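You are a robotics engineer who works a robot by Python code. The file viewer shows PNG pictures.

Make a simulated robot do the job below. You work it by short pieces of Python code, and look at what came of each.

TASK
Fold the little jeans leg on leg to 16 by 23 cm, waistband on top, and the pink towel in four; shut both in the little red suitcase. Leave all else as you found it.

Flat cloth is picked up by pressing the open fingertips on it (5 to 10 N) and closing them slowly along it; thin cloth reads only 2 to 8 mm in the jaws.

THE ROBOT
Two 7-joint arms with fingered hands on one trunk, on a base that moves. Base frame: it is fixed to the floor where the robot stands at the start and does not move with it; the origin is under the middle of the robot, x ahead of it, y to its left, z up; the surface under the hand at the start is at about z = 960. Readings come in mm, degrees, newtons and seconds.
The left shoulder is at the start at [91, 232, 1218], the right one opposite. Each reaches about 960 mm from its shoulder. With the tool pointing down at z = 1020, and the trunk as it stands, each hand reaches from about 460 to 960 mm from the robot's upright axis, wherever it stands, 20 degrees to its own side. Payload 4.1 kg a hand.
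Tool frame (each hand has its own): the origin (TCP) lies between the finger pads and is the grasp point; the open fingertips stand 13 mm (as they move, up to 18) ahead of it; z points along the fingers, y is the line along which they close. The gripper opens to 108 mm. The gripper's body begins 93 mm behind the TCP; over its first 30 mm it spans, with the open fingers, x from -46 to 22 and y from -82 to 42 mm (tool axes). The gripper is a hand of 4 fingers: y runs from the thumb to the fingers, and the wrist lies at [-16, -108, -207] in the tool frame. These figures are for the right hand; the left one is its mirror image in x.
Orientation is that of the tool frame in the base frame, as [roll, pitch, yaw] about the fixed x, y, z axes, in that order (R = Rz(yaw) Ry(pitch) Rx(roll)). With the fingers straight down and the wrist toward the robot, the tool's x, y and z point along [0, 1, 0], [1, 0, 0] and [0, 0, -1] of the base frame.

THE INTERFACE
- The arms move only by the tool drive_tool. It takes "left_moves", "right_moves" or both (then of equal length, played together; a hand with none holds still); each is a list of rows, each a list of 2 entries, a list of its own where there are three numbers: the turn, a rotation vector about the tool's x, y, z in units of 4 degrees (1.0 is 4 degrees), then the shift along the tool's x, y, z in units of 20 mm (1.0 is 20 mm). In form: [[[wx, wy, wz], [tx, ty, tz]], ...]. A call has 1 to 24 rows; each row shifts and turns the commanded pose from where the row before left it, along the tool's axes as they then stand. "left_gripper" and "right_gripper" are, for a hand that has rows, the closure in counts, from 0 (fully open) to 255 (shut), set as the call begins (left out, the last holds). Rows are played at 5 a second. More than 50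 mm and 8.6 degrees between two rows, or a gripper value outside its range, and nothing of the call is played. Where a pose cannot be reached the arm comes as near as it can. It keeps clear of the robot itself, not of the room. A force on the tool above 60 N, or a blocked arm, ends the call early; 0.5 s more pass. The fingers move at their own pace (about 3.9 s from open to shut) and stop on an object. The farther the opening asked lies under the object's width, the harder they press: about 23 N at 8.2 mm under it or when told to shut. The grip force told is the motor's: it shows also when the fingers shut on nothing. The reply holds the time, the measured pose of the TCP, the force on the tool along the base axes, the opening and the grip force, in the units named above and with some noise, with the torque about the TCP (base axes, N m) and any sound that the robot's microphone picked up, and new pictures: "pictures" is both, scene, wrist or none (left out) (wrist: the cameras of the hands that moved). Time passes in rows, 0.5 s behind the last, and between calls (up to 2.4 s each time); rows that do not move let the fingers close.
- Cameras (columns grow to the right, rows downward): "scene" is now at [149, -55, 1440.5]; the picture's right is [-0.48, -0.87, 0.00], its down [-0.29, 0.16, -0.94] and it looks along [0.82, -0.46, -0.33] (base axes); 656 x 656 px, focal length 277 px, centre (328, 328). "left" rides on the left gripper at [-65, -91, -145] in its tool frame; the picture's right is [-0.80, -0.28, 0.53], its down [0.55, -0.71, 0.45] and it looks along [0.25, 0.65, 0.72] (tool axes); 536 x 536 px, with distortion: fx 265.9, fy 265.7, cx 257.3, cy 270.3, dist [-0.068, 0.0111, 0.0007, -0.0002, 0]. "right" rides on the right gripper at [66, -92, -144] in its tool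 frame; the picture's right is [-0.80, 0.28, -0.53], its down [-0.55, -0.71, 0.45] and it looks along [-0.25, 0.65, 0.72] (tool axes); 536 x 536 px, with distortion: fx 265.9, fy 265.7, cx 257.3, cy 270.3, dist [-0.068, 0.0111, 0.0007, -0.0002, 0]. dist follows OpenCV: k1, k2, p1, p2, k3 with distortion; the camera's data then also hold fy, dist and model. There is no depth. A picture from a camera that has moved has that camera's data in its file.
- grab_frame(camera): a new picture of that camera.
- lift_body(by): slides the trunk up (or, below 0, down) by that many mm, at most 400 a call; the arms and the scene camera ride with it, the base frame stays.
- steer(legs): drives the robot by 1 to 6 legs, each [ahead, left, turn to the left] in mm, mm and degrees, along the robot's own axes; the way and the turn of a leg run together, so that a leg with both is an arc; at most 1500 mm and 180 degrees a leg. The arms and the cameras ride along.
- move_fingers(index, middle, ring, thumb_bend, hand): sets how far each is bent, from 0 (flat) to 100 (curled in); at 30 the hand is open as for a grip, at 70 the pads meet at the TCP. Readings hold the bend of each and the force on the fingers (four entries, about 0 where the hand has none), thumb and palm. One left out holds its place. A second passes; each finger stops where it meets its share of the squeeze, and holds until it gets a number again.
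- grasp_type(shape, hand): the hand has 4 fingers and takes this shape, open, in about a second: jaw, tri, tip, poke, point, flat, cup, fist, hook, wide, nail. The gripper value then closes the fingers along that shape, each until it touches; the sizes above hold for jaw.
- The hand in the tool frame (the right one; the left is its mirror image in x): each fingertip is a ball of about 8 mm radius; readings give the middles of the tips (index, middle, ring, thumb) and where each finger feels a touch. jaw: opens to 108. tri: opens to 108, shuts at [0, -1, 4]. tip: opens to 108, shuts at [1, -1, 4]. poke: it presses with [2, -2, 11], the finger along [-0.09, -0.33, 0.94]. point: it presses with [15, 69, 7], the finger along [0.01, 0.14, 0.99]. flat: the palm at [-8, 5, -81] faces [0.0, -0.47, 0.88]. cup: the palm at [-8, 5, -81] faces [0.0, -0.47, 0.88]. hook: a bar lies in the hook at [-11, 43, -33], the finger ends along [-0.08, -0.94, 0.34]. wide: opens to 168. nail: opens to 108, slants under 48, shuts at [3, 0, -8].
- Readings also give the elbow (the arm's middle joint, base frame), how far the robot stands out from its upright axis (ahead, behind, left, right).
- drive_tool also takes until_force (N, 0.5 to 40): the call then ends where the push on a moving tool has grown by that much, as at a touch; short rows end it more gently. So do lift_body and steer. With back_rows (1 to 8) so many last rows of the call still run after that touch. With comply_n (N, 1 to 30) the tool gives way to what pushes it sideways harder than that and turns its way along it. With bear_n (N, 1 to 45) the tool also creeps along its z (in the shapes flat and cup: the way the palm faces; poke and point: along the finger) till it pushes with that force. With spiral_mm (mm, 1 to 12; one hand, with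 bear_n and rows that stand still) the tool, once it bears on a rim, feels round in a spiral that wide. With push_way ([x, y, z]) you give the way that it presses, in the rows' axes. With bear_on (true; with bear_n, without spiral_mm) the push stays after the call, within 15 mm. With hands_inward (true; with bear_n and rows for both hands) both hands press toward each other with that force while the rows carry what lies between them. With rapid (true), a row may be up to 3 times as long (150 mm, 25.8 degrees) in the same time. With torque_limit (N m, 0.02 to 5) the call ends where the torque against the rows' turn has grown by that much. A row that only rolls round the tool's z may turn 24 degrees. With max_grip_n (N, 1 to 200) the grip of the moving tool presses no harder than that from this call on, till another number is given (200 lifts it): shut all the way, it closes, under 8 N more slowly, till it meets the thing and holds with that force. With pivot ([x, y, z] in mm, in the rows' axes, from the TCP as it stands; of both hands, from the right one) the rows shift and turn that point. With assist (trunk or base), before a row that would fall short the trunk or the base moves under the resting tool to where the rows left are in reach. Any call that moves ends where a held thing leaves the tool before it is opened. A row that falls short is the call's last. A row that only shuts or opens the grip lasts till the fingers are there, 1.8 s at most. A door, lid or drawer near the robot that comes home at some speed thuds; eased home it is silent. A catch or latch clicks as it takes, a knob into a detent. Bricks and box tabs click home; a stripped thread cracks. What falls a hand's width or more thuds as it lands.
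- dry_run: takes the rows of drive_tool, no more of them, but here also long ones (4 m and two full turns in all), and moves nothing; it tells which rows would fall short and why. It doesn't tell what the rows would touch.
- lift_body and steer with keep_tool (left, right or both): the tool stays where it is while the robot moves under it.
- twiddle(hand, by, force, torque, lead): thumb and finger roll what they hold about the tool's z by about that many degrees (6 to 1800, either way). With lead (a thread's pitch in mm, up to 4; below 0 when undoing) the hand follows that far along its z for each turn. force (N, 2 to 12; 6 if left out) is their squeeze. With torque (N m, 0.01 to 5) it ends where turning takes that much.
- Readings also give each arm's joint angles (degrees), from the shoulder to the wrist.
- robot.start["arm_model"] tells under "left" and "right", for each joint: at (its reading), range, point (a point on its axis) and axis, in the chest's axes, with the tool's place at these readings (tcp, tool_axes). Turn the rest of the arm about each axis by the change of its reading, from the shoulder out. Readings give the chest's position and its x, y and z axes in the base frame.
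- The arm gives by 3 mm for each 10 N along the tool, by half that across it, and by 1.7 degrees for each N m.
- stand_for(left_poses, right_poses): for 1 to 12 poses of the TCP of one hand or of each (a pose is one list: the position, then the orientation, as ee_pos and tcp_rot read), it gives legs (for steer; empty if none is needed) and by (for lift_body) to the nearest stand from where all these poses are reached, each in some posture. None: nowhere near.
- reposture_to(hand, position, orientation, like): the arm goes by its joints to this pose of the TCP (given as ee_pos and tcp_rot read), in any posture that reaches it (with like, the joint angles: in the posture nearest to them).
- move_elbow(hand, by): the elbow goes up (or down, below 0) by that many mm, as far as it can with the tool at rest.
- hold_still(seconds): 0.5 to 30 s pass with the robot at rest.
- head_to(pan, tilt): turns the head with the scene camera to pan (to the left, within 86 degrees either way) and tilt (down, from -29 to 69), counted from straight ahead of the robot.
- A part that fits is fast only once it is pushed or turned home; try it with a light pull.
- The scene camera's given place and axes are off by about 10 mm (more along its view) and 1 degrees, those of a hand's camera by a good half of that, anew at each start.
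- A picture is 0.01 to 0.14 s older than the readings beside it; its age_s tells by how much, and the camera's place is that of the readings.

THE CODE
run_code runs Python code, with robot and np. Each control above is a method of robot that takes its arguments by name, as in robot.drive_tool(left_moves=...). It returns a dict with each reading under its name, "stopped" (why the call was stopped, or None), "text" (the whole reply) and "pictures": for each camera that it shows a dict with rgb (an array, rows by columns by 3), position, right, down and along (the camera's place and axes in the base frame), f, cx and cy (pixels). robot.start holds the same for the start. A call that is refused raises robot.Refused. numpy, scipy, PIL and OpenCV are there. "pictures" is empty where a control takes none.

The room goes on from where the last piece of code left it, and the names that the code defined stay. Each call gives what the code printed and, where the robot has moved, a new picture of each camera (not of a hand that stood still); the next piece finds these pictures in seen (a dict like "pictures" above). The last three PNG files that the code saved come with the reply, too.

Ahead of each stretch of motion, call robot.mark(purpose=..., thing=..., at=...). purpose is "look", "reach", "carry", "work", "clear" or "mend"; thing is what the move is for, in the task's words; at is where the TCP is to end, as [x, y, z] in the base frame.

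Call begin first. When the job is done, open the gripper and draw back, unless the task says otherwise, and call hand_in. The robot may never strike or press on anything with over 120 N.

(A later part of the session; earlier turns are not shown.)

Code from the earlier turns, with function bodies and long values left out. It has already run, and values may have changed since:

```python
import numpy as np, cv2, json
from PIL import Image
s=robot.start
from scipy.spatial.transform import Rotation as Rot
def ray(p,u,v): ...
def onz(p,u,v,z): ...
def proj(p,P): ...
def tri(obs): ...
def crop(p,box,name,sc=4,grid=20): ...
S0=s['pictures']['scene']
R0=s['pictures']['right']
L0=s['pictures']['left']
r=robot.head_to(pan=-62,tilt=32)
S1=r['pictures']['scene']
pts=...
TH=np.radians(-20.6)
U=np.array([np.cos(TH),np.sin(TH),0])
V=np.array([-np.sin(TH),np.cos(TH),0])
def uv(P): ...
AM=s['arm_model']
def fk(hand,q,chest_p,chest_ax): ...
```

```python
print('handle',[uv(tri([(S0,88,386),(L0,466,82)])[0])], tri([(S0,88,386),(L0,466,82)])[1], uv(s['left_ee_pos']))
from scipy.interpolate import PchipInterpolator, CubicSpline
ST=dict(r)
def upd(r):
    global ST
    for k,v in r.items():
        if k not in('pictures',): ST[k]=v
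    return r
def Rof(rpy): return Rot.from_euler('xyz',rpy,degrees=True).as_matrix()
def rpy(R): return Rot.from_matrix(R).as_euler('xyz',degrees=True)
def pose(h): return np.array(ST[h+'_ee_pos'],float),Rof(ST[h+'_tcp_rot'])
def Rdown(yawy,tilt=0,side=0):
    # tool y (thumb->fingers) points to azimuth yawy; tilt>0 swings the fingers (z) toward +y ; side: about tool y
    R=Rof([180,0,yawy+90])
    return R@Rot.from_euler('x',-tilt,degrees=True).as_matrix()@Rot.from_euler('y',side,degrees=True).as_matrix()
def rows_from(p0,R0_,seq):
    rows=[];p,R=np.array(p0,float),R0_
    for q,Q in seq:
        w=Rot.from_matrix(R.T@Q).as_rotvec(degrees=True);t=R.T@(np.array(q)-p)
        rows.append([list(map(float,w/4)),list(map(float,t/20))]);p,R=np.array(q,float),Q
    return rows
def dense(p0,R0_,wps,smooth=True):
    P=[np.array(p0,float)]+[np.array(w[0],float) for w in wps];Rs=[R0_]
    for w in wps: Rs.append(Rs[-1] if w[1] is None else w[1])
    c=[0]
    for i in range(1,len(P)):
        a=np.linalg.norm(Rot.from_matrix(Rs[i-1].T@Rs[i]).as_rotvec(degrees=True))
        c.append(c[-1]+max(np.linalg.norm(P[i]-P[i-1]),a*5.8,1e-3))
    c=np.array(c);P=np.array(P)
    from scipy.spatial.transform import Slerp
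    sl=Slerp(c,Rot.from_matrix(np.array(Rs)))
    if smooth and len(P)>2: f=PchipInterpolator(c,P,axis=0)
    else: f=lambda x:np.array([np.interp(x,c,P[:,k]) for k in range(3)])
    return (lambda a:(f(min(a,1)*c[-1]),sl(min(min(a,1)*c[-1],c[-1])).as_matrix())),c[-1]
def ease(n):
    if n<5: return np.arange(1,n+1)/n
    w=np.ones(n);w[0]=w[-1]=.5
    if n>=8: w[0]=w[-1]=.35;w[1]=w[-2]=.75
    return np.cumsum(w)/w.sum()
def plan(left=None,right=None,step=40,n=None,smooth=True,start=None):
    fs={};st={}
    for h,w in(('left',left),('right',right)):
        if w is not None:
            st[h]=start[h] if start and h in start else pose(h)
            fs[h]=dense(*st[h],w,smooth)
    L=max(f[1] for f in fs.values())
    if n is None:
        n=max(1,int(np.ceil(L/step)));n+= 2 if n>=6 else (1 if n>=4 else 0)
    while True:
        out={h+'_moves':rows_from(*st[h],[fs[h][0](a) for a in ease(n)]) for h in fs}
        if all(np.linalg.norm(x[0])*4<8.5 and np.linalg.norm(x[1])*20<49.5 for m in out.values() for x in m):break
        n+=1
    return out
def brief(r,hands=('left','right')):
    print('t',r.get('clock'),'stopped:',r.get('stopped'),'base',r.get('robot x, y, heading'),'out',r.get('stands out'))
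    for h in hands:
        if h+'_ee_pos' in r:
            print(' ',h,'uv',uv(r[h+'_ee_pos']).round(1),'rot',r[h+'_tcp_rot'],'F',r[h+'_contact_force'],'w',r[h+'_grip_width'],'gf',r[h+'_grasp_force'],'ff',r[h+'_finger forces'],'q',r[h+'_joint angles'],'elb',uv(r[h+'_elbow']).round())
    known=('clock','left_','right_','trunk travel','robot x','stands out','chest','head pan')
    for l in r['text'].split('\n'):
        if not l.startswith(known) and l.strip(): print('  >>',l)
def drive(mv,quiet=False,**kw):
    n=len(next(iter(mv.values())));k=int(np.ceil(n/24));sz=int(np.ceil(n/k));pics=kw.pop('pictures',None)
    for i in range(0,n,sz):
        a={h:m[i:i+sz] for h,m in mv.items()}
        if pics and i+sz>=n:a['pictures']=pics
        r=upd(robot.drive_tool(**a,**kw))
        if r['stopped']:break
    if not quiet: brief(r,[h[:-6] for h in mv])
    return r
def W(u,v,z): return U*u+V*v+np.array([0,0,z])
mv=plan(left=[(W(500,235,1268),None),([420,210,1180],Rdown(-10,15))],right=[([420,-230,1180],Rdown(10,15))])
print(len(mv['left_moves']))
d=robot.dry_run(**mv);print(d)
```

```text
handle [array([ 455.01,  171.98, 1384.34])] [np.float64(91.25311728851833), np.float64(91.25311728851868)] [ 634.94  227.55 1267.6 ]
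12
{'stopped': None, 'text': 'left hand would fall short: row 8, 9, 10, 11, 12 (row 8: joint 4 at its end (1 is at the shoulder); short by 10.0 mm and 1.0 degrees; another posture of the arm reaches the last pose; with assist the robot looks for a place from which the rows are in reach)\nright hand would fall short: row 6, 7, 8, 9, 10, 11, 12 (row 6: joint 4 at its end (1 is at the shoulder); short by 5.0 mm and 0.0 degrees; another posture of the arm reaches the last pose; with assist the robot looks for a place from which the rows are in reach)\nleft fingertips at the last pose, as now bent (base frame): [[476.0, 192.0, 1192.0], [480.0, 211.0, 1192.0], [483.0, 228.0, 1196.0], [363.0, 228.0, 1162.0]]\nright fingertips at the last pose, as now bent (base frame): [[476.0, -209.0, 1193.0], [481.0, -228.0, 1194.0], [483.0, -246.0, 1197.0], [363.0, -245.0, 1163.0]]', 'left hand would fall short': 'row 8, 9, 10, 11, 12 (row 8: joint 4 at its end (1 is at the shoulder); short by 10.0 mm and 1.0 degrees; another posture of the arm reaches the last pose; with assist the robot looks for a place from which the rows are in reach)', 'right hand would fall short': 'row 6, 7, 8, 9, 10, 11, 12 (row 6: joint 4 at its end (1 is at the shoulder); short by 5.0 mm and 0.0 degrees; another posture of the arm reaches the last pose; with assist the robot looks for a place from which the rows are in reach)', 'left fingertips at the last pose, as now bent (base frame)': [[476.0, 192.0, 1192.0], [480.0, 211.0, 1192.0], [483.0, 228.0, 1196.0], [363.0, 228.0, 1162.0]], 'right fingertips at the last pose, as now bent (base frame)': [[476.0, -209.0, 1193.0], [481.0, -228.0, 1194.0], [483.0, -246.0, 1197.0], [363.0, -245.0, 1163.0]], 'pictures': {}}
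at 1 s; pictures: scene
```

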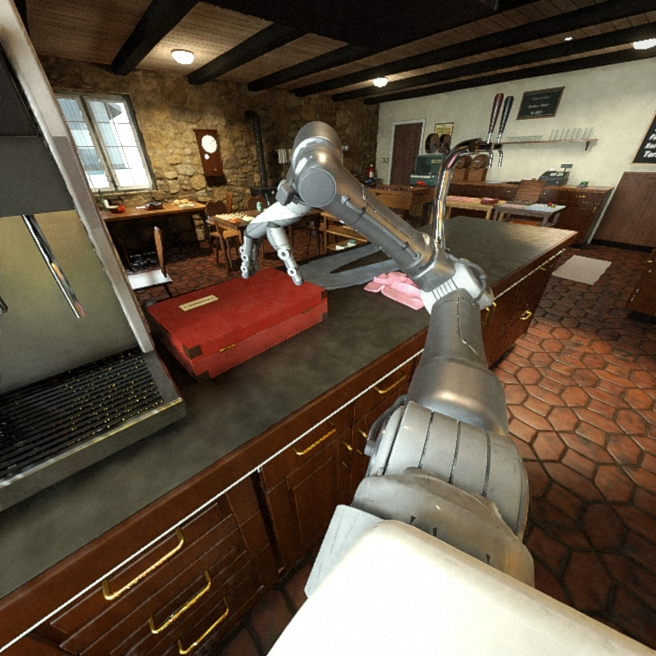

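```python
from scipy.optimize import least_squares
for q in [(88,386),(97,350),(85,353)]:
    o,d=ray(S0,*q)
    print(q,[uv(o+d*(uu-o@U)/(d@U)).round() for uu in(550,650,750)])
def ik(hand,P,R,q0,cp=None,ca=None,elbow=None,we=0.02):
    cp=ST['chest position'] if cp is None else cp;ca=ST['chest axes'] if ca is None else ca
    rg=np.array(AM[hand]['range'])
    def f(q):
        t,Q,pts=fk(hand,q,cp,ca)
        e=[t-P,Rot.from_matrix(Q.T@R).as_rotvec()*300,(q-q0)*0.01]
        if elbow is not None:e.append((pts[3]-elbow)*we)
        return np.concatenate(e)
    q0=np.clip(np.array(q0,float),rg[:,0]+1.01,rg[:,1]-1.01)
    so=least_squares(f,q0,bounds=(rg[:,0]+1,rg[:,1]-1))
    t,Q,pts=fk(hand,so.x,cp,ca)
    return so.x,np.linalg.norm(so.fun[:6]),pts
for P,yaw,tilt in [([500,-230,1130],10,15),([520,-250,1120],0,25),([540,-230,1150],10,30),([480,-300,1100],0,10)]:
    for el in ([100,-600,1150],[150,-400,850]):
        q,e,pts=ik('right',np.array(P),Rdown(yaw,tilt),s['right_joint angles'],elbow=np.array(el))
        print(P,yaw,tilt,q.round(),round(e,1),'elbow',pts[3].round(),'wrist',pts[5].round())
```

```text
(88, 386) [array([ 550.,  289., 1231.]), array([ 650.,  363., 1178.]), array([ 750.,  437., 1124.])]
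(97, 350) [array([ 550.,  264., 1285.]), array([ 650.,  331., 1246.]), array([ 750.,  398., 1206.])]
(85, 353) [array([ 550.,  280., 1282.]), array([ 650.,  351., 1241.]), array([ 750.,  422., 1201.])]
[500, -230, 1130] 10 15 [  44.   45.   -7.  143.   53. -114.   50.] 49.3 elbow [ 345. -471. 1039.] wrist [ 404. -284. 1321.]
[500, -230, 1130] 10 15 [  44.   45.   -7.  143.   53. -114.   50.] 49.3 elbow [ 345. -471. 1039.] wrist [ 404. -284. 1320.]
[520, -250, 1120] 0 25 [  51.  -22.   21.  143.  -28. -114.  -29.] 25.5 elbow [342. -63. 972.] wrist [ 348. -253. 1249.]
[520, -250, 1120] 0 25 [  51.  -22.   21.  143.  -28. -114.  -29.] 25.5 elbow [342. -63. 972.] wrist [ 348. -253. 1248.]
[540, -230, 1150] 10 30 [  41.   16.    1.  143.   17. -114.   17.] 36.2 elbow [ 358. -309.  939.] wrist [ 387. -282. 1276.]
[540, -230, 1150] 10 30 [  41.   15.    2.  143.   17. -114.   17.] 36.2 elbow [ 358. -306.  938.] wrist [ 386. -282. 1275.]
[480, -300, 1100] 0 10 [-65. 118.  67. 143.  55. -56.  82.] 29.9 elbow [ 146. -581. 1344.] wrist [ 371. -327. 1294.]
[480, -300, 1100] 0 10 [-65. 118.  67. 143.  55. -56.  82.] 29.9 elbow [ 146. -581. 1344.] wrist [ 371. -327. 1294.]
at 1 s; pictures: none, as the robot has not moved
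```

```python
robot.mark(purpose="look",thing="the way round the bar to the suitcase's front",at=[451,-503,1216])
r=upd(robot.head_to(pan=-86,tilt=25))
S2=r['pictures']['scene']
def topview(p,z,u0,u1,v0,v1,res,name=None,grid=100):
    us=np.arange(u1,u0,-res);vs=np.arange(v1,v0,-res)
    UU,VV=np.meshgrid(us,vs,indexing='ij')
    P=UU[...,None]*U+VV[...,None]*V+np.array([0,0,z])
    px=proj(p,P.reshape(-1,3)).reshape(*UU.shape,2).astype(np.float32)
    c=(P-p['position'])@p['along'];rr=np.linalg.norm(P-p['position'],axis=-1)
    px[c<0.45*rr]=-10
    im=cv2.remap(np.ascontiguousarray(p['rgb']),px[...,0],px[...,1],cv2.INTER_CUBIC)
    if grid:
        ov=im.copy()
        for a in range(int(np.ceil(u0/grid))*grid,int(u1),grid):
            y=int(round((u1-a)/res));cv2.line(ov,(0,y),(im.shape[1],y),(0,255,255),1);cv2.putText(im,str(a),(2,y-2),0,.4,(0,255,255),1);cv2.putText(ov,str(a),(2,y-2),0,.4,(0,255,255),1)
        for a in range(int(np.ceil(v0/grid))*grid,int(v1),grid):
            x=int(round((v1-a)/res));cv2.line(ov,(x,0),(x,im.shape[0]),(0,255,255),1);cv2.putText(im,str(a),(x+2,12),0,.4,(0,255,255),1);cv2.putText(ov,str(a),(x+2,12),0,.4,(0,255,255),1)
        im=cv2.addWeighted(im,.75,ov,.25,0)
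    if name:Image.fromarray(im).save(name)
    return im
topview(S2,0,-2500,2000,-6000,500,6,'a.png',500);
```

```text
at 3 s; pictures: scene, a.png
```

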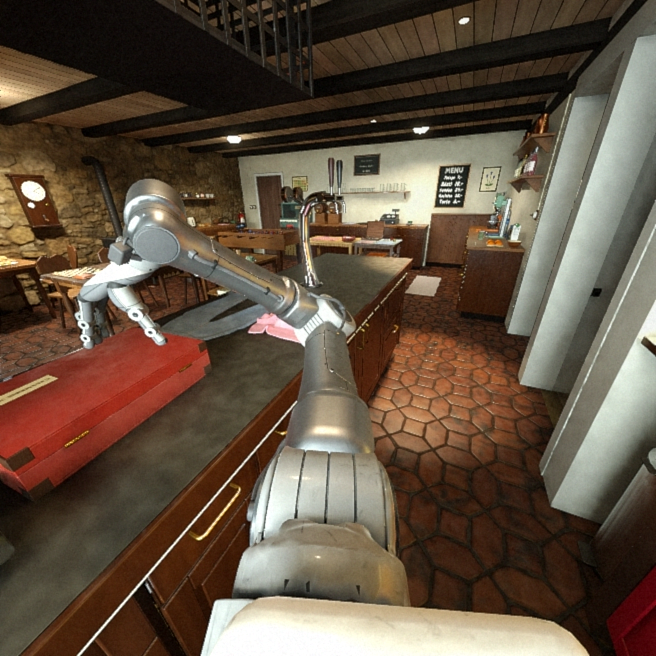

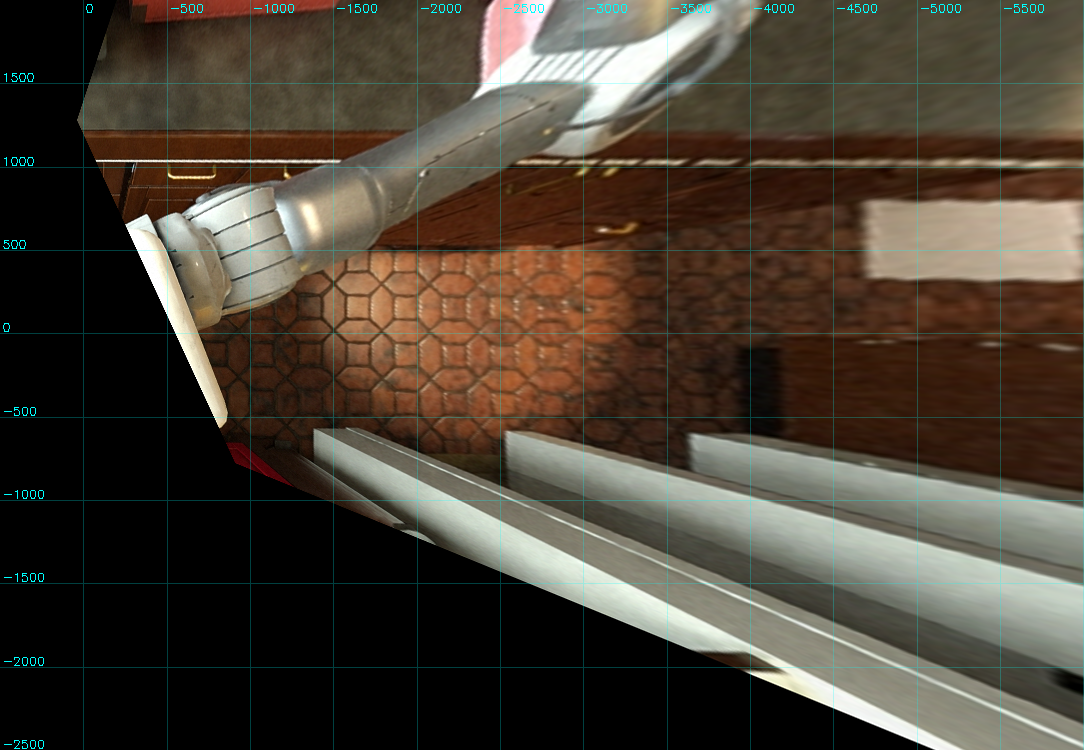

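```python
print('tap spout',uv(tri([(S1,490,167),(S2,329,222)])[0]),'tap base',uv(onz(S2,312,285,960)))
for P,yaw,tilt in [([620,-130,1170],20,0),([640,-150,1150],0,0),([660,-150,1120],25,0)]:
    for el in ([100,-600,1200],[400,-400,1350],[300,-300,1500],[400,-400,1100]):
        q,e,pts=ik('right',np.array(P),Rdown(yaw,tilt),s['left_joint angles'],elbow=np.array(el))
        print(P,yaw,tilt,q.round(),round(e,1),'elbow',pts[3].round(),'wrist',pts[5].round())
mv=plan(left=[([620,110,1190],Rdown(-20))],right=[([620,-150,1170],Rdown(20))])
print(len(mv['left_moves']));print(robot.dry_run(**mv)['text'])
```

```text
tap spout [ 355.36 -634.2  1392.11] tap base [  856.62 -1504.57   960.  ]
[620, -130, 1170] 20 0 [ 90.  65. -64. 122.  76. -75.  60.] 0.1 elbow [ 370. -481. 1305.] wrist [ 524. -182. 1377.]
[620, -130, 1170] 20 0 [ 97.  67. -74. 122.  78. -69.  62.] 0.0 elbow [ 358. -481. 1337.] wrist [ 524. -182. 1377.]
[620, -130, 1170] 20 0 [ 149.   52. -146.  121.   93.  -19.   67.] 0.0 elbow [ 270. -342. 1546.] wrist [ 524. -182. 1377.]
[620, -130, 1170] 20 0 [  65.   38.  -24.  119.   59. -112.   47.] 0.0 elbow [ 431. -392. 1122.] wrist [ 524. -182. 1377.]
[640, -150, 1150] 0 0 [ 89.  62. -67. 121.  69. -85.  79.] 0.1 elbow [ 383. -470. 1295.] wrist [ 532. -166. 1357.]
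[640, -150, 1150] 0 0 [100.  65. -81. 121.  72. -76.  82.] 0.0 elbow [ 367. -467. 1345.] wrist [ 532. -166. 1357.]
[640, -150, 1150] 0 0 [ 146.   50. -145.  121.   81.  -30.   94.] 0.0 elbow [ 290. -332. 1537.] wrist [ 532. -166. 1357.]
[640, -150, 1150] 0 0 [  66.   41.  -32.  118.   52. -114.   64.] 0.0 elbow [ 428. -403. 1133.] wrist [ 532. -166. 1357.]
[660, -150, 1120] 25 0 [ 83.  64. -65. 116.  73. -68.  50.] 0.1 elbow [ 374. -488. 1269.] wrist [ 569. -211. 1327.]
[660, -150, 1120] 25 0 [103.  68. -92. 116.  78. -52.  54.] 0.0 elbow [ 353. -476. 1357.] wrist [ 569. -210. 1327.]
[660, -150, 1120] 25 0 [ 140.   52. -146.  116.   88.  -14.   62.] 0.0 elbow [ 315. -352. 1511.] wrist [ 569. -210. 1327.]
[660, -150, 1120] 25 0 [  60.   40.  -25.  114.   57. -101.   36.] 0.0 elbow [ 413. -411. 1096.] wrist [ 569. -210. 1327.]
12
every row is in reach
left fingertips at the last pose, as now bent (base frame): [[673.0, 82.0, 1187.0], [679.0, 100.0, 1187.0], [687.0, 116.0, 1191.0], [564.0, 139.0, 1189.0]]
right fingertips at the last pose, as now bent (base frame): [[673.0, -119.0, 1168.0], [681.0, -137.0, 1168.0], [687.0, -154.0, 1172.0], [564.0, -176.0, 1170.0]]
at 3 s; pictures: scene
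```

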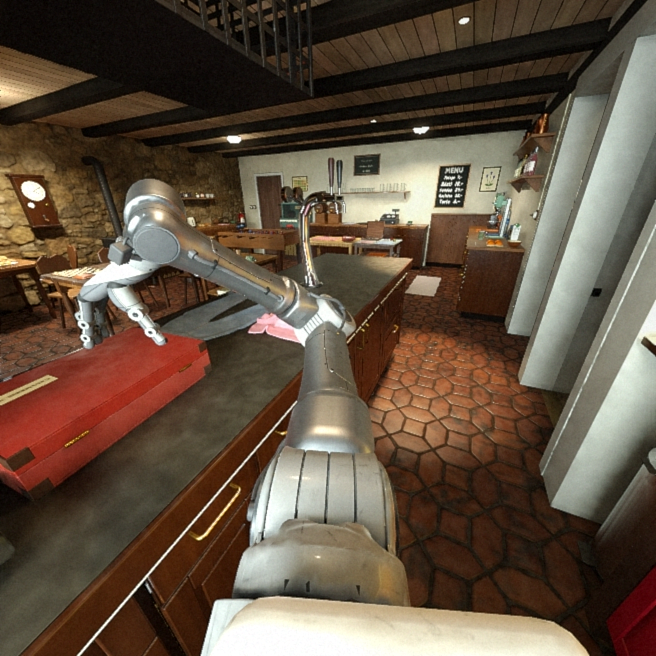

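```python
crop(S0,(60,150,340,420),'a.png',4)
for n,o in {'lever end':[(S0,233,285),(L0,467,82)],'lever foot':[(S0,254,335),(L0,467,199)],'group bottom':[(S0,200,343),(L0,311,258)],'wand':[(S0,294,351),(S1,82,317),(R0,114,30)]}.items():
    X,e=tri(o);print(n,uv(X),np.array(e))
for q in [(490,167),(500,166),(498,95)]:
    o,d=ray(S1,*q);print([uv(o+d*(vv-o@V)/(d@V)).round() for vv in(-1460,-1540)])
```

```text
lever end [ 665.91   96.94 1348.2 ] [1.21 1.21]
lever foot [ 706.55   76.63 1235.8 ] [3.46 3.46]
group bottom [ 701.47  188.04 1228.92] [8.84 8.84]
wand [ 695.31   -6.79 1201.2 ] [ 0.74 12.6  12.04]
[array([  689., -1460.,  1371.]), array([  721., -1540.,  1369.])]
[array([  651., -1460.,  1376.]), array([  680., -1540.,  1374.])]
[array([  732., -1460.,  1611.]), array([  766., -1540.,  1622.])]
at 3 s; pictures: a.png
```

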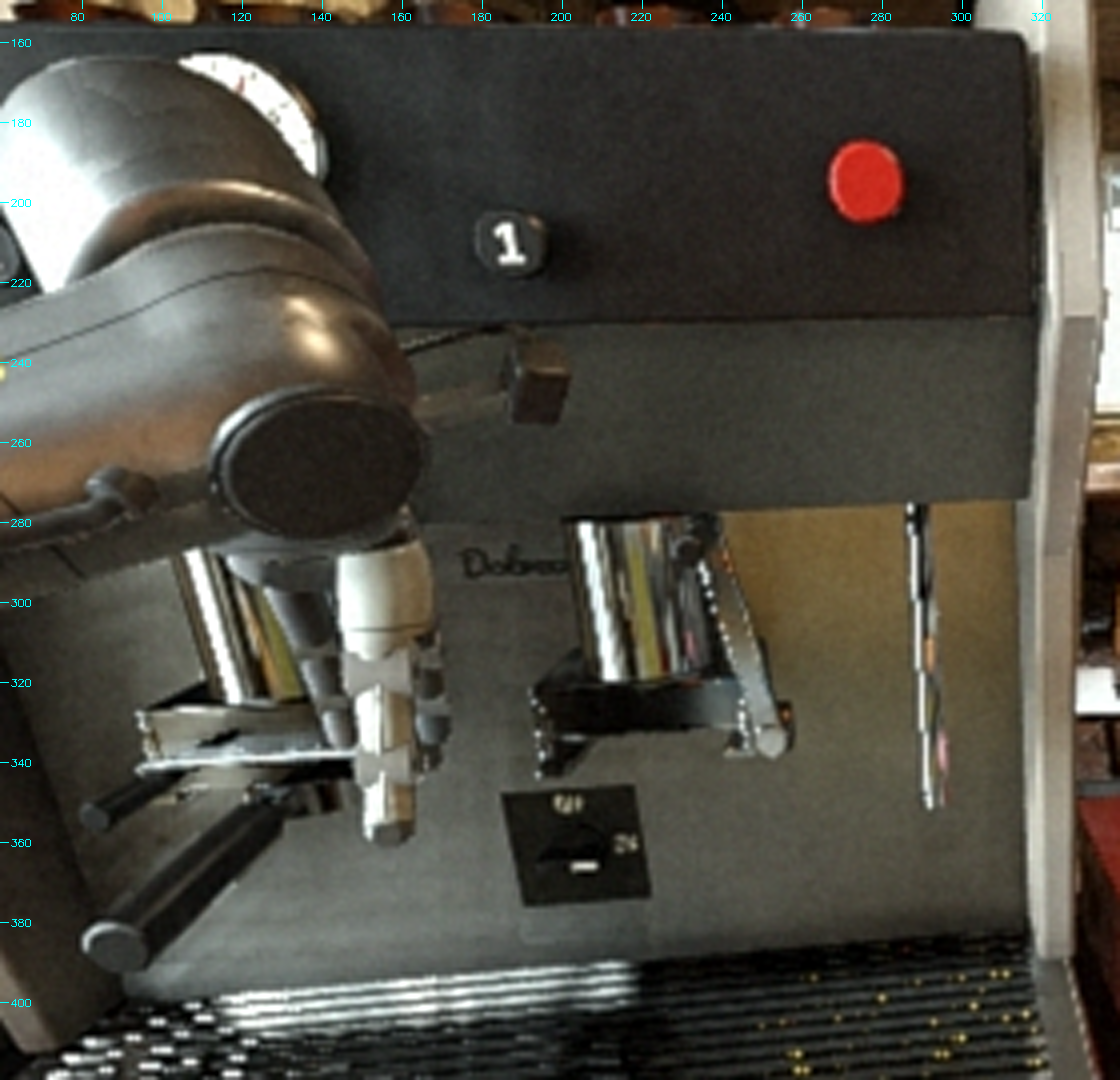

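```python
robot.mark(purpose="reach",thing="little red suitcase (way round the bar to its front)",at=list(W(460,215,1268)))
r=drive(plan(left=[(W(460,215,1268),None)]))
def base(): 
    x,y,h=ST['robot x, y, heading'];return np.array([x@np.array([1]) if False else np.array([x,y,0])@U,np.array([x,y,0])@V,h+20.6])
def leg(frm,to):
    # frm,to: (u,v,phi).  constant body-frame velocity arc
    a=np.radians(frm[2]);d=np.array(to[:2])-np.array(frm[:2]);dth=(to[2]-frm[2])
    b=np.array([[np.cos(a),np.sin(a)],[-np.sin(a),np.cos(a)]])@d
    t=np.radians(dth)
    if abs(t)>1e-6:
        A=np.array([[np.sin(t),-(1-np.cos(t))],[1-np.cos(t),np.sin(t)]])/t
        b=np.linalg.solve(A,b)
    return [float(b[0]),float(b[1]),float(dth)]
def go(*tg,**kw):
    c=base();legs=[]
    for t in tg: legs.append(leg(c,t));c=t
    print(np.array(legs))
    r=upd(robot.steer(legs=legs,**kw));print('base uv',base(),'stopped',r['stopped'],'out',r['stands out'])
    known=('clock','left_','right_','trunk travel','robot x','stands out','chest','head pan')
    for l in r['text'].split('\n'):
        if not l.startswith(known) and l.strip(): print('  >>',l)
    return r
print(base())
r=go((30,-300,-45))
S3=r['pictures']['scene']
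```

```text
t 5.0 stopped: None base [3.6, -0.8, 0.1] out [590.0, 290.0, 460.0, 700.0]
  left uv [ 457.7  215.4 1268.2] rot [-179.7, -0.1, 90.0] F [0.6, -1.3, 1.0] w 107.7 gf 0.0 ff [0.1, 0.0, 0.0, 0.0, 0.0, 0.1] q [109.3, 54.1, -59.1, 128.5, 90.4, -100.6, 98.1] elb [ 226.  506. 1398.]
  >> left joints allow a turn about the tool's z of: [230.0, -120.0]
[ 3.65  0.52 20.7 ]
[[  94.08 -304.66  -65.7 ]]
base uv [  24.95 -302.57  -45.4 ] stopped None out [590.0, 290.0, 460.0, 700.0]
at 9 s; pictures: scene, right, left
```

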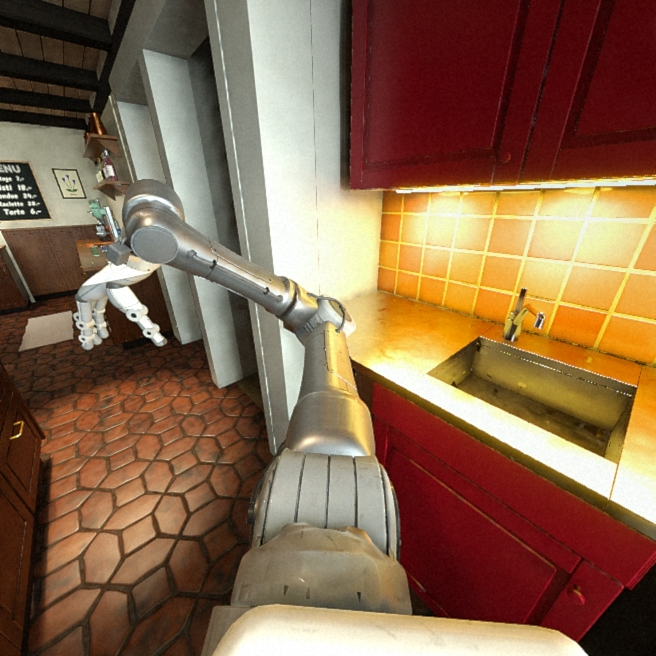

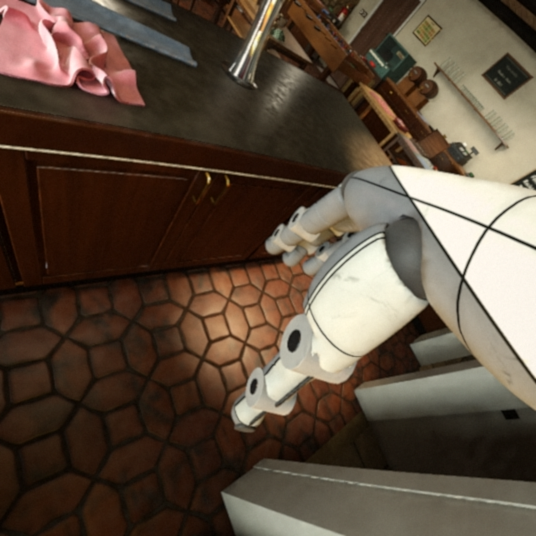

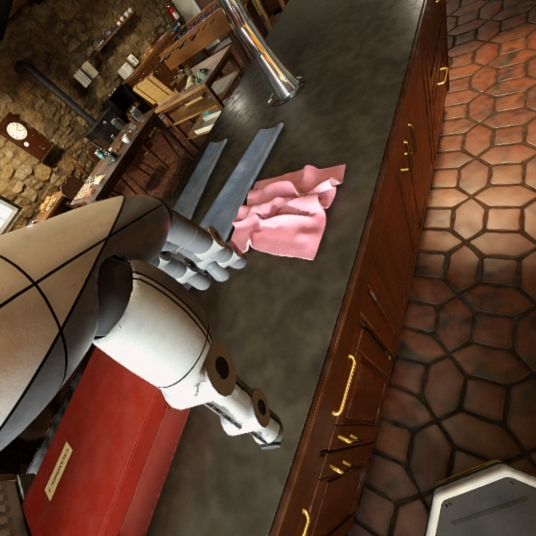

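```python
L3=r['pictures']['left'];R3=r['pictures']['right']
def RB(x,y,z):
    bx,by,h=ST['robot x, y, heading'];h=np.radians(h)
    return np.array([bx+x*np.cos(h)-y*np.sin(h),by+x*np.sin(h)+y*np.cos(h),z])
def HD(): return ST['robot x, y, heading'][2]
for h,sg in(('left',1),('right',-1)):
    q,e,pts=ik(h,RB(680,190*sg,1150),Rdown(HD(),45),[40,15,0,130,17,-90,17]);print(q.round(),e,pts[3]-RB(0,0,0))
mv=plan(left=[(RB(680,190,1150),Rdown(HD(),45))],right=[(RB(680,-190,1150),Rdown(HD(),45))])
print(len(mv['left_moves']));t=robot.dry_run(**mv)['text'];print(t)
if 'every row' in t:
    r=drive(mv,pictures='both')
    print(uv(RB(680,190,1150)),uv(RB(680,-190,1150)),rpy(Rdown(HD(),45)))
topview(L3,962,450,1300,-1600,-500,1,'a.png');
```

```text
Traceback (most recent call last):
  File "code12", line 2, in <module>
    L3=r['pictures']['left'];R3=r['pictures']['right']
       ~~~~~~~~~~~~~^^^^^^^^
KeyError: 'left'
at 9 s; pictures: none, as the robot has not moved
```

```python
L3=seen['left'];R3=seen['right']
def RB(x,y,z):
    bx,by,h=ST['robot x, y, heading'];h=np.radians(h)
    return np.array([bx+x*np.cos(h)-y*np.sin(h),by+x*np.sin(h)+y*np.cos(h),z])
def HD(): return ST['robot x, y, heading'][2]
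for h,sg in(('left',1),('right',-1)):
    q,e,pts=ik(h,RB(680,190*sg,1150),Rdown(HD(),45),[40,15,0,130,17,-90,17]);print(q.round(),e,pts[3]-RB(0,0,0))
mv=plan(left=[(RB(680,190,1150),Rdown(HD(),45))],right=[(RB(680,-190,1150),Rdown(HD(),45))])
print(len(mv['left_moves']));t=robot.dry_run(**mv)['text'];print(t)
if 'every row' in t:
    r=drive(mv,pictures='both')
    print(uv(RB(680,190,1150)),uv(RB(680,-190,1150)),rpy(Rdown(HD(),45)))
topview(L3,962,450,1300,-1600,-500,1,'a.png');
```

```text
[ 37.  10. -11. 126. -11. -82.  22.] 0.00126900066666676 [ 383.47 -198.74  911.33]
[ 38.  10. -12. 126. -11. -82.  22.] 0.001286120106204088 [-110.12 -417.16  912.  ]
12
every row is in reach
left fingertips at the last pose, as now bent (base frame): [[377.0, -882.0, 1190.0], [395.0, -875.0, 1191.0], [410.0, -865.0, 1194.0], [356.0, -796.0, 1105.0]]
right fingertips at the last pose, as now bent (base frame): [[47.0, -1027.0, 1192.0], [30.0, -1036.0, 1192.0], [12.0, -1040.0, 1195.0], [-3.0, -954.0, 1107.0]]
t 12.5 stopped: None base [-83.0, -292.0, -66.0] out [740.0, 290.0, 600.0, 570.0]
  left uv [ 637.9 -654.9 1149.8] rot [135.2, 0.1, 24.2] F [1.0, 2.4, 0.2] w 107.7 gf 0.0 ff [0.0, 0.1, 0.1, 0.1, 0.0, 0.0] q [72.6, 69.2, -77.3, 130.7, 0.7, -76.0, 99.3] elb [ 637. -178. 1223.]
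  right uv [ 367.1 -919.2 1151.4] rot [135.2, 0.0, 23.8] F [-0.9, -0.1, -0.6] w 108.0 gf 0.0 ff [0.0, 0.1, 0.0, 0.1, 0.0, 0.0] q [50.2, 52.9, -45.7, 129.6, -0.7, -81.0, 72.5] elb [ -81. -895. 1079.]
  >> left joints allow a turn about the tool's z of: [100.0, -50.0]
  >> right joints allow a turn about the tool's z of: [100.0, -310.0]
[ 637.79 -653.3  1150.  ] [ 367.22 -920.12 1150.  ] [135.   0.  24.]
at 13 s; pictures: scene, right, left, a.png
```

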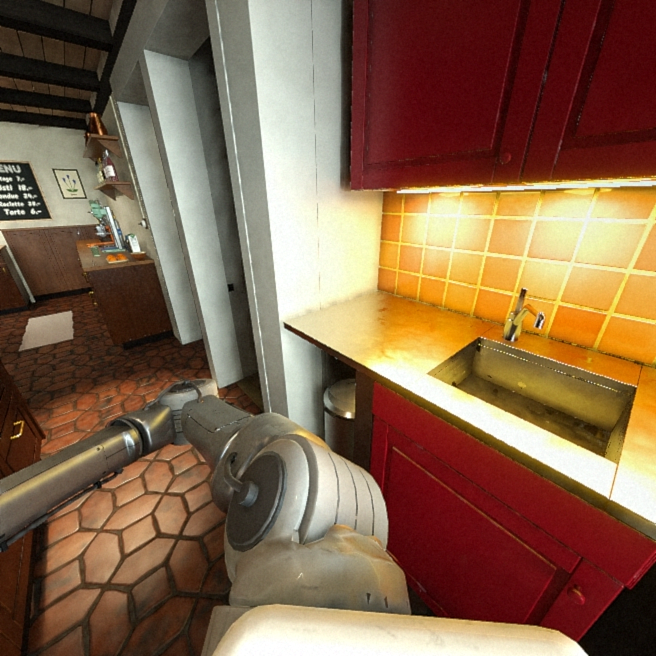

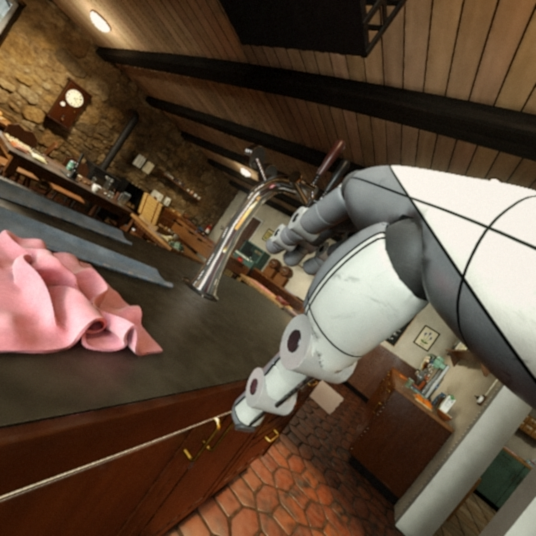

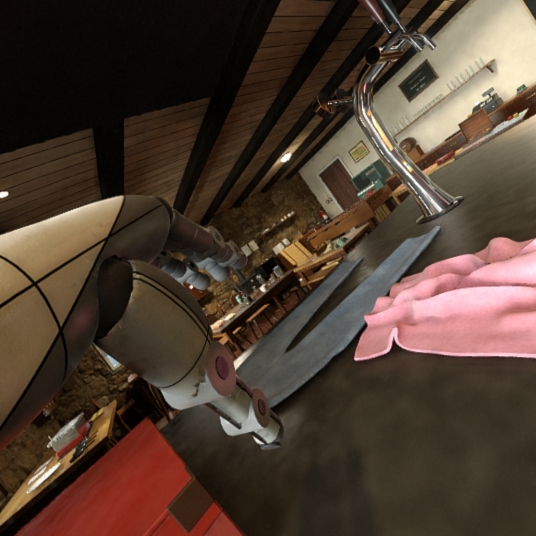

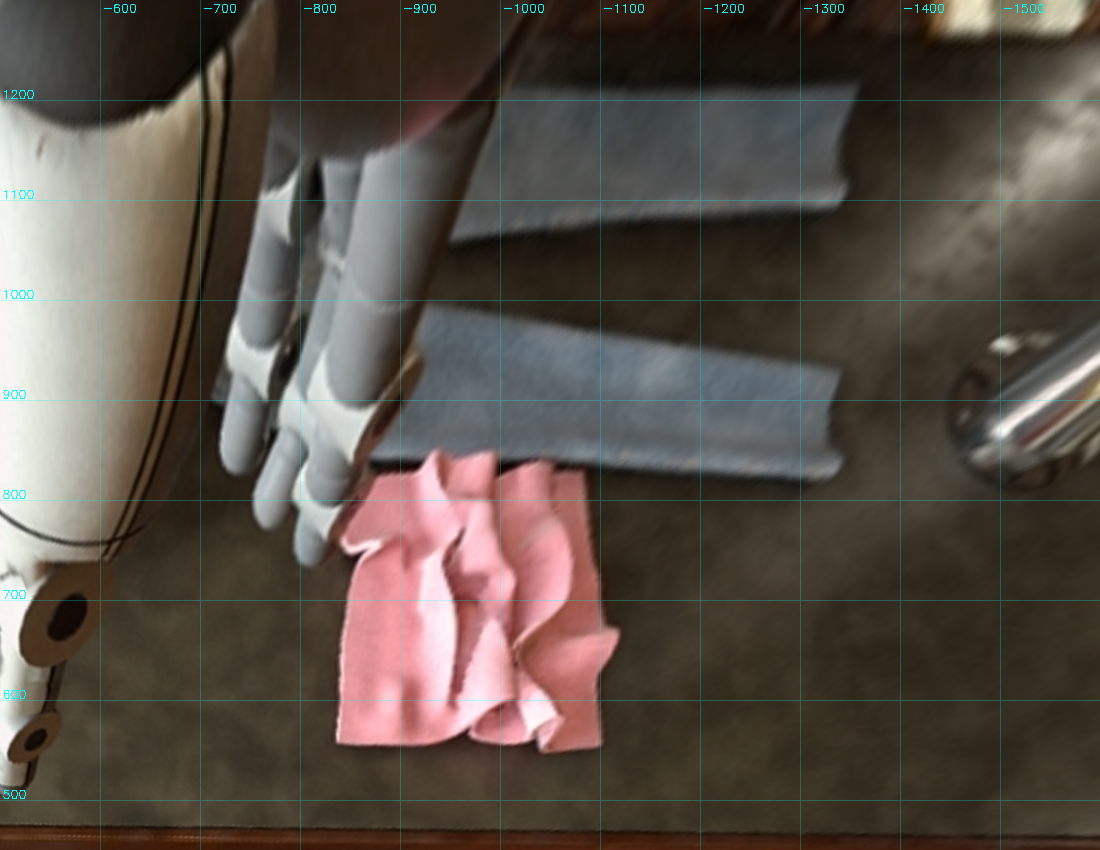

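```python
L4=seen['left'];R4=seen['right']
r=upd(robot.move_elbow(hand='right',by=-130));brief(r)
r=upd(robot.head_to(pan=0,tilt=28))
if ST['stands out'][3]<470:
    r=go((10,-700,-90),(10,-1900,-90))
```

```text
t 13.9 stopped: None base [-83.0, -292.0, -66.0] out [740.0, 290.0, 600.0, 440.0]
  left uv [ 638.1 -654.4 1149.9] rot [135.2, 0.2, 24.1] F [0.8, 1.8, 0.5] w 107.7 gf 0.0 ff [0.0, 0.0, 0.1, 0.0, 0.1, 0.0] q [72.6, 69.2, -77.3, 130.7, 0.6, -76.0, 99.3] elb [ 637. -178. 1223.]
  right uv [ 366.5 -918.6 1150.6] rot [135.2, 0.0, 23.9] F [-0.2, 0.0, 1.0] w 108.0 gf 0.0 ff [0.0, 0.1, 0.1, 0.1, 0.1, 0.0] q [39.1, 26.2, -22.4, 127.9, -6.8, -83.6, 40.1] elb [   4. -805.  947.]
[[ 371.34 -168.98  -44.6 ]
 [1200.     -0.      0.  ]]
base uv [  -19.07 -1905.55   -91.2 ] stopped None out [740.0, 290.0, 600.0, 440.0]
at 26 s; pictures: scene, right, left
```

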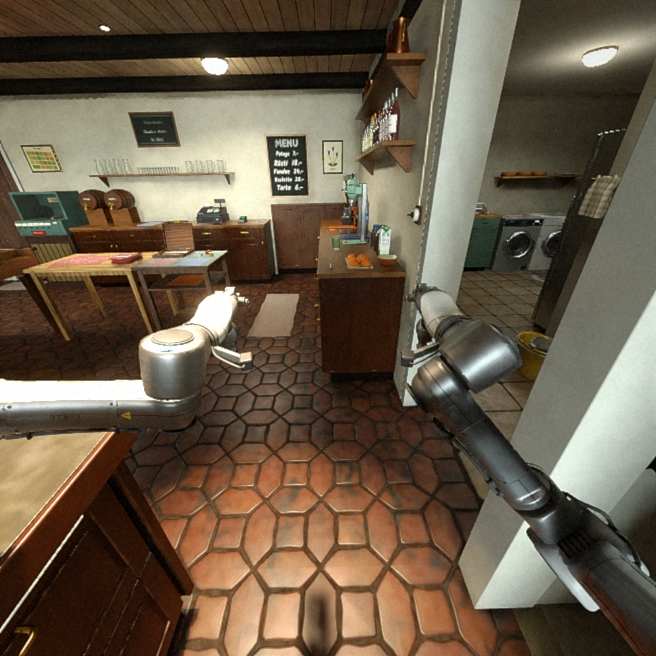

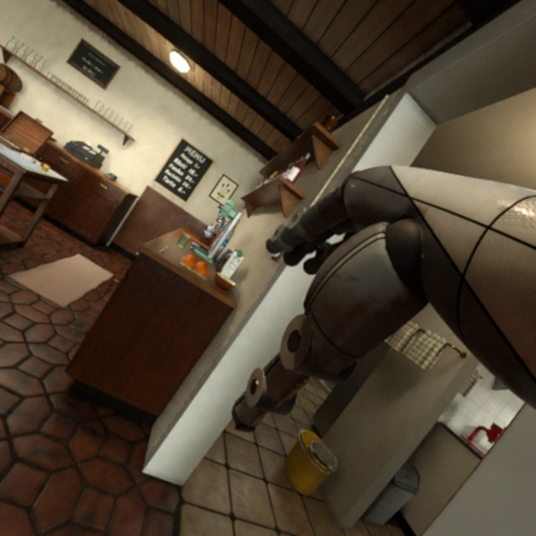

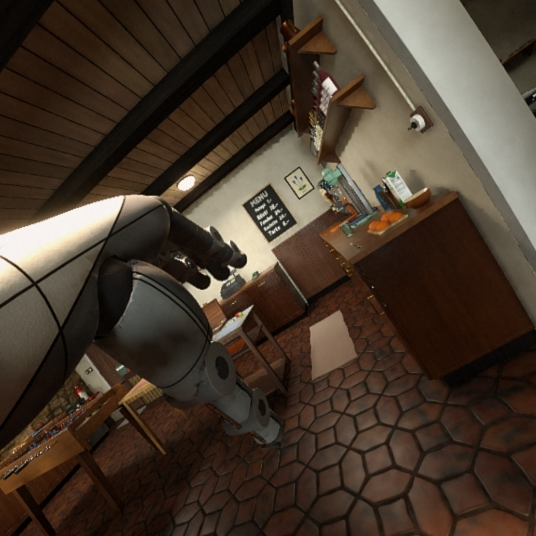

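```python
S5=seen['scene']
topview(S5,0,-1000,3500,-6500,-2000,5,'a.png',500)
print(uv(onz(S5,113,433,960)),uv(onz(S5,191,593,0)))
```

```text
[  411.82 -2481.48   960.  ] [  498.75 -2544.17     0.  ]
at 26 s; pictures: a.png
```

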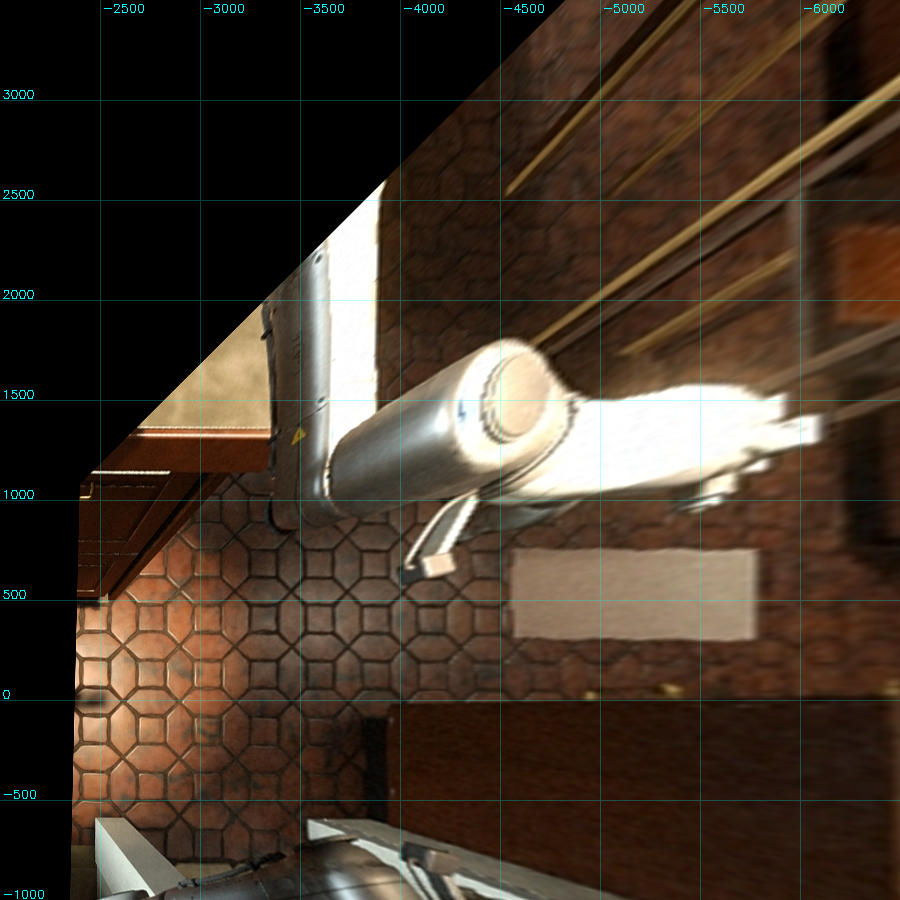

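```python
r=upd(robot.head_to(pan=40,tilt=28))
r=go((10,-2680,-90),(580,-3250,0),(1100,-3250,0))
S6=r['pictures']['scene']
topview(S6,0,1000,5000,-4500,1000,5,'a.png',500);
```

```text
[[774.25  37.12   1.2 ]
 [895.35   0.    90.  ]
 [520.     0.     0.  ]]
base uv [ 1104.73 -3242.64     0.6 ] stopped None out [740.0, 290.0, 600.0, 440.0]
  >> cut short: leg 2
at 42 s; pictures: scene, right, left, a.png
```

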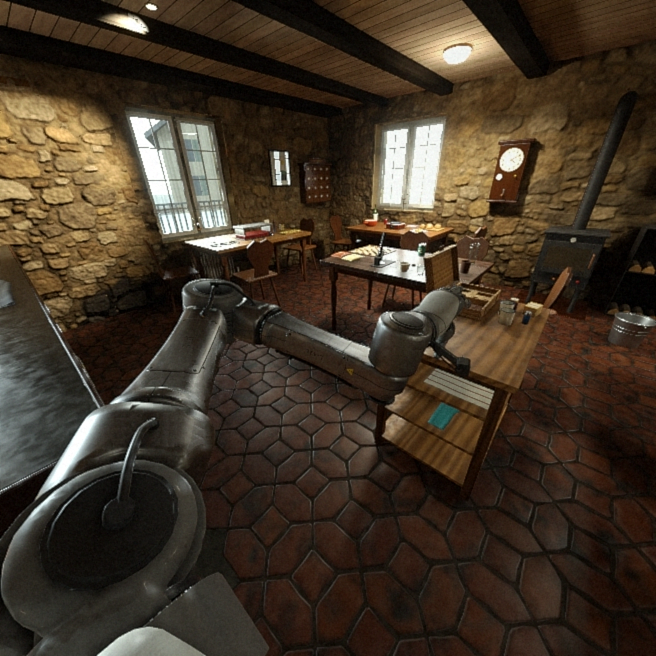

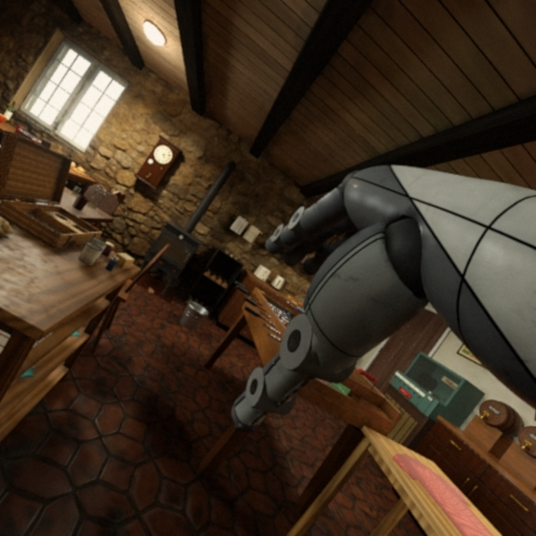

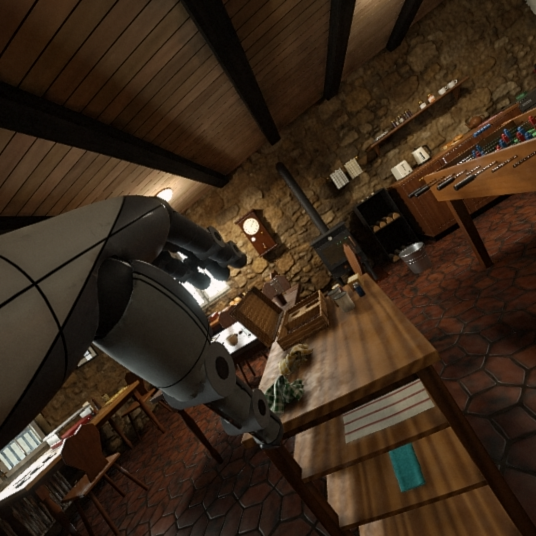

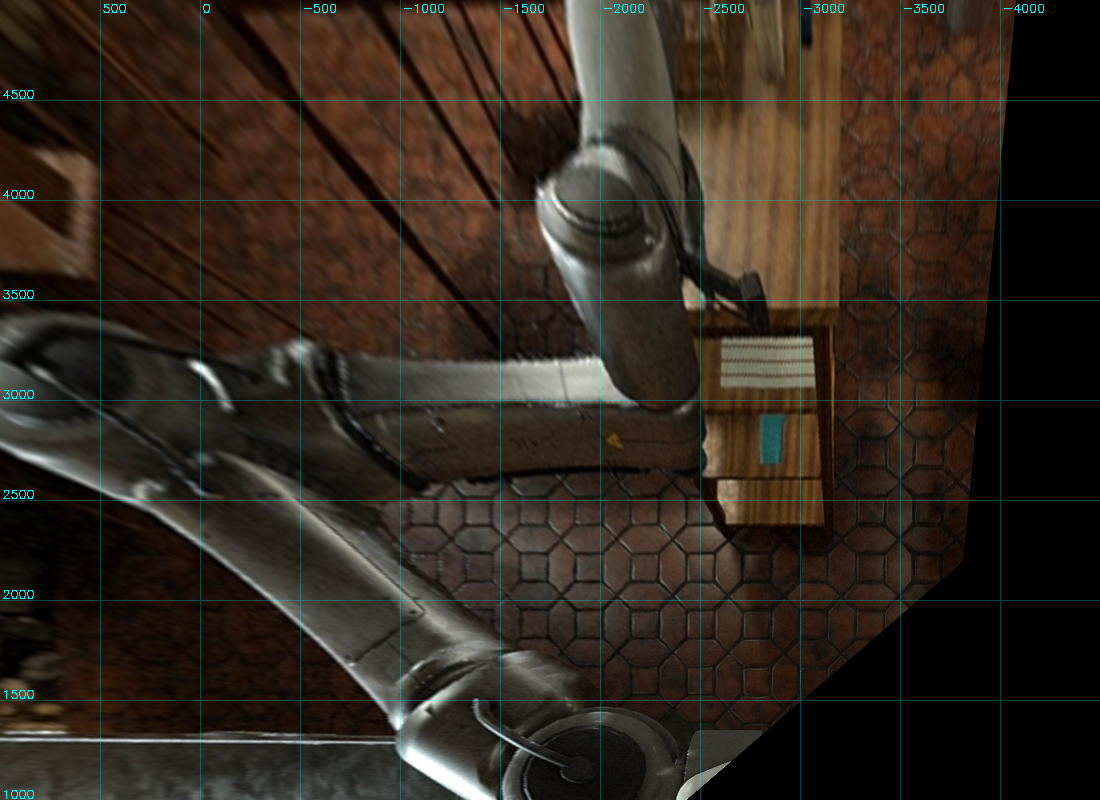

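```python
r=go((1770,-2580,90),(1770,-1700,90),(1790,-850,90))
r=upd(robot.head_to(pan=86,tilt=38))
S7=r['pictures']['scene']
topview(S7,962,450,1350,-1600,0,1.3,'a.png');
Image.fromarray(S7['rgb']).resize((1312,1312),Image.LANCZOS).save('s1.png')
```

```text
[[1041.43   -7.51   89.4 ]
 [ 880.      0.      0.  ]
 [ 850.    -20.      0.  ]]
base uv [1769.95 -834.41   89.8 ] stopped None out [740.0, 290.0, 600.0, 440.0]
  >> cut short: leg 1
at 60 s; pictures: scene, right, left, a.png, s1.png
```

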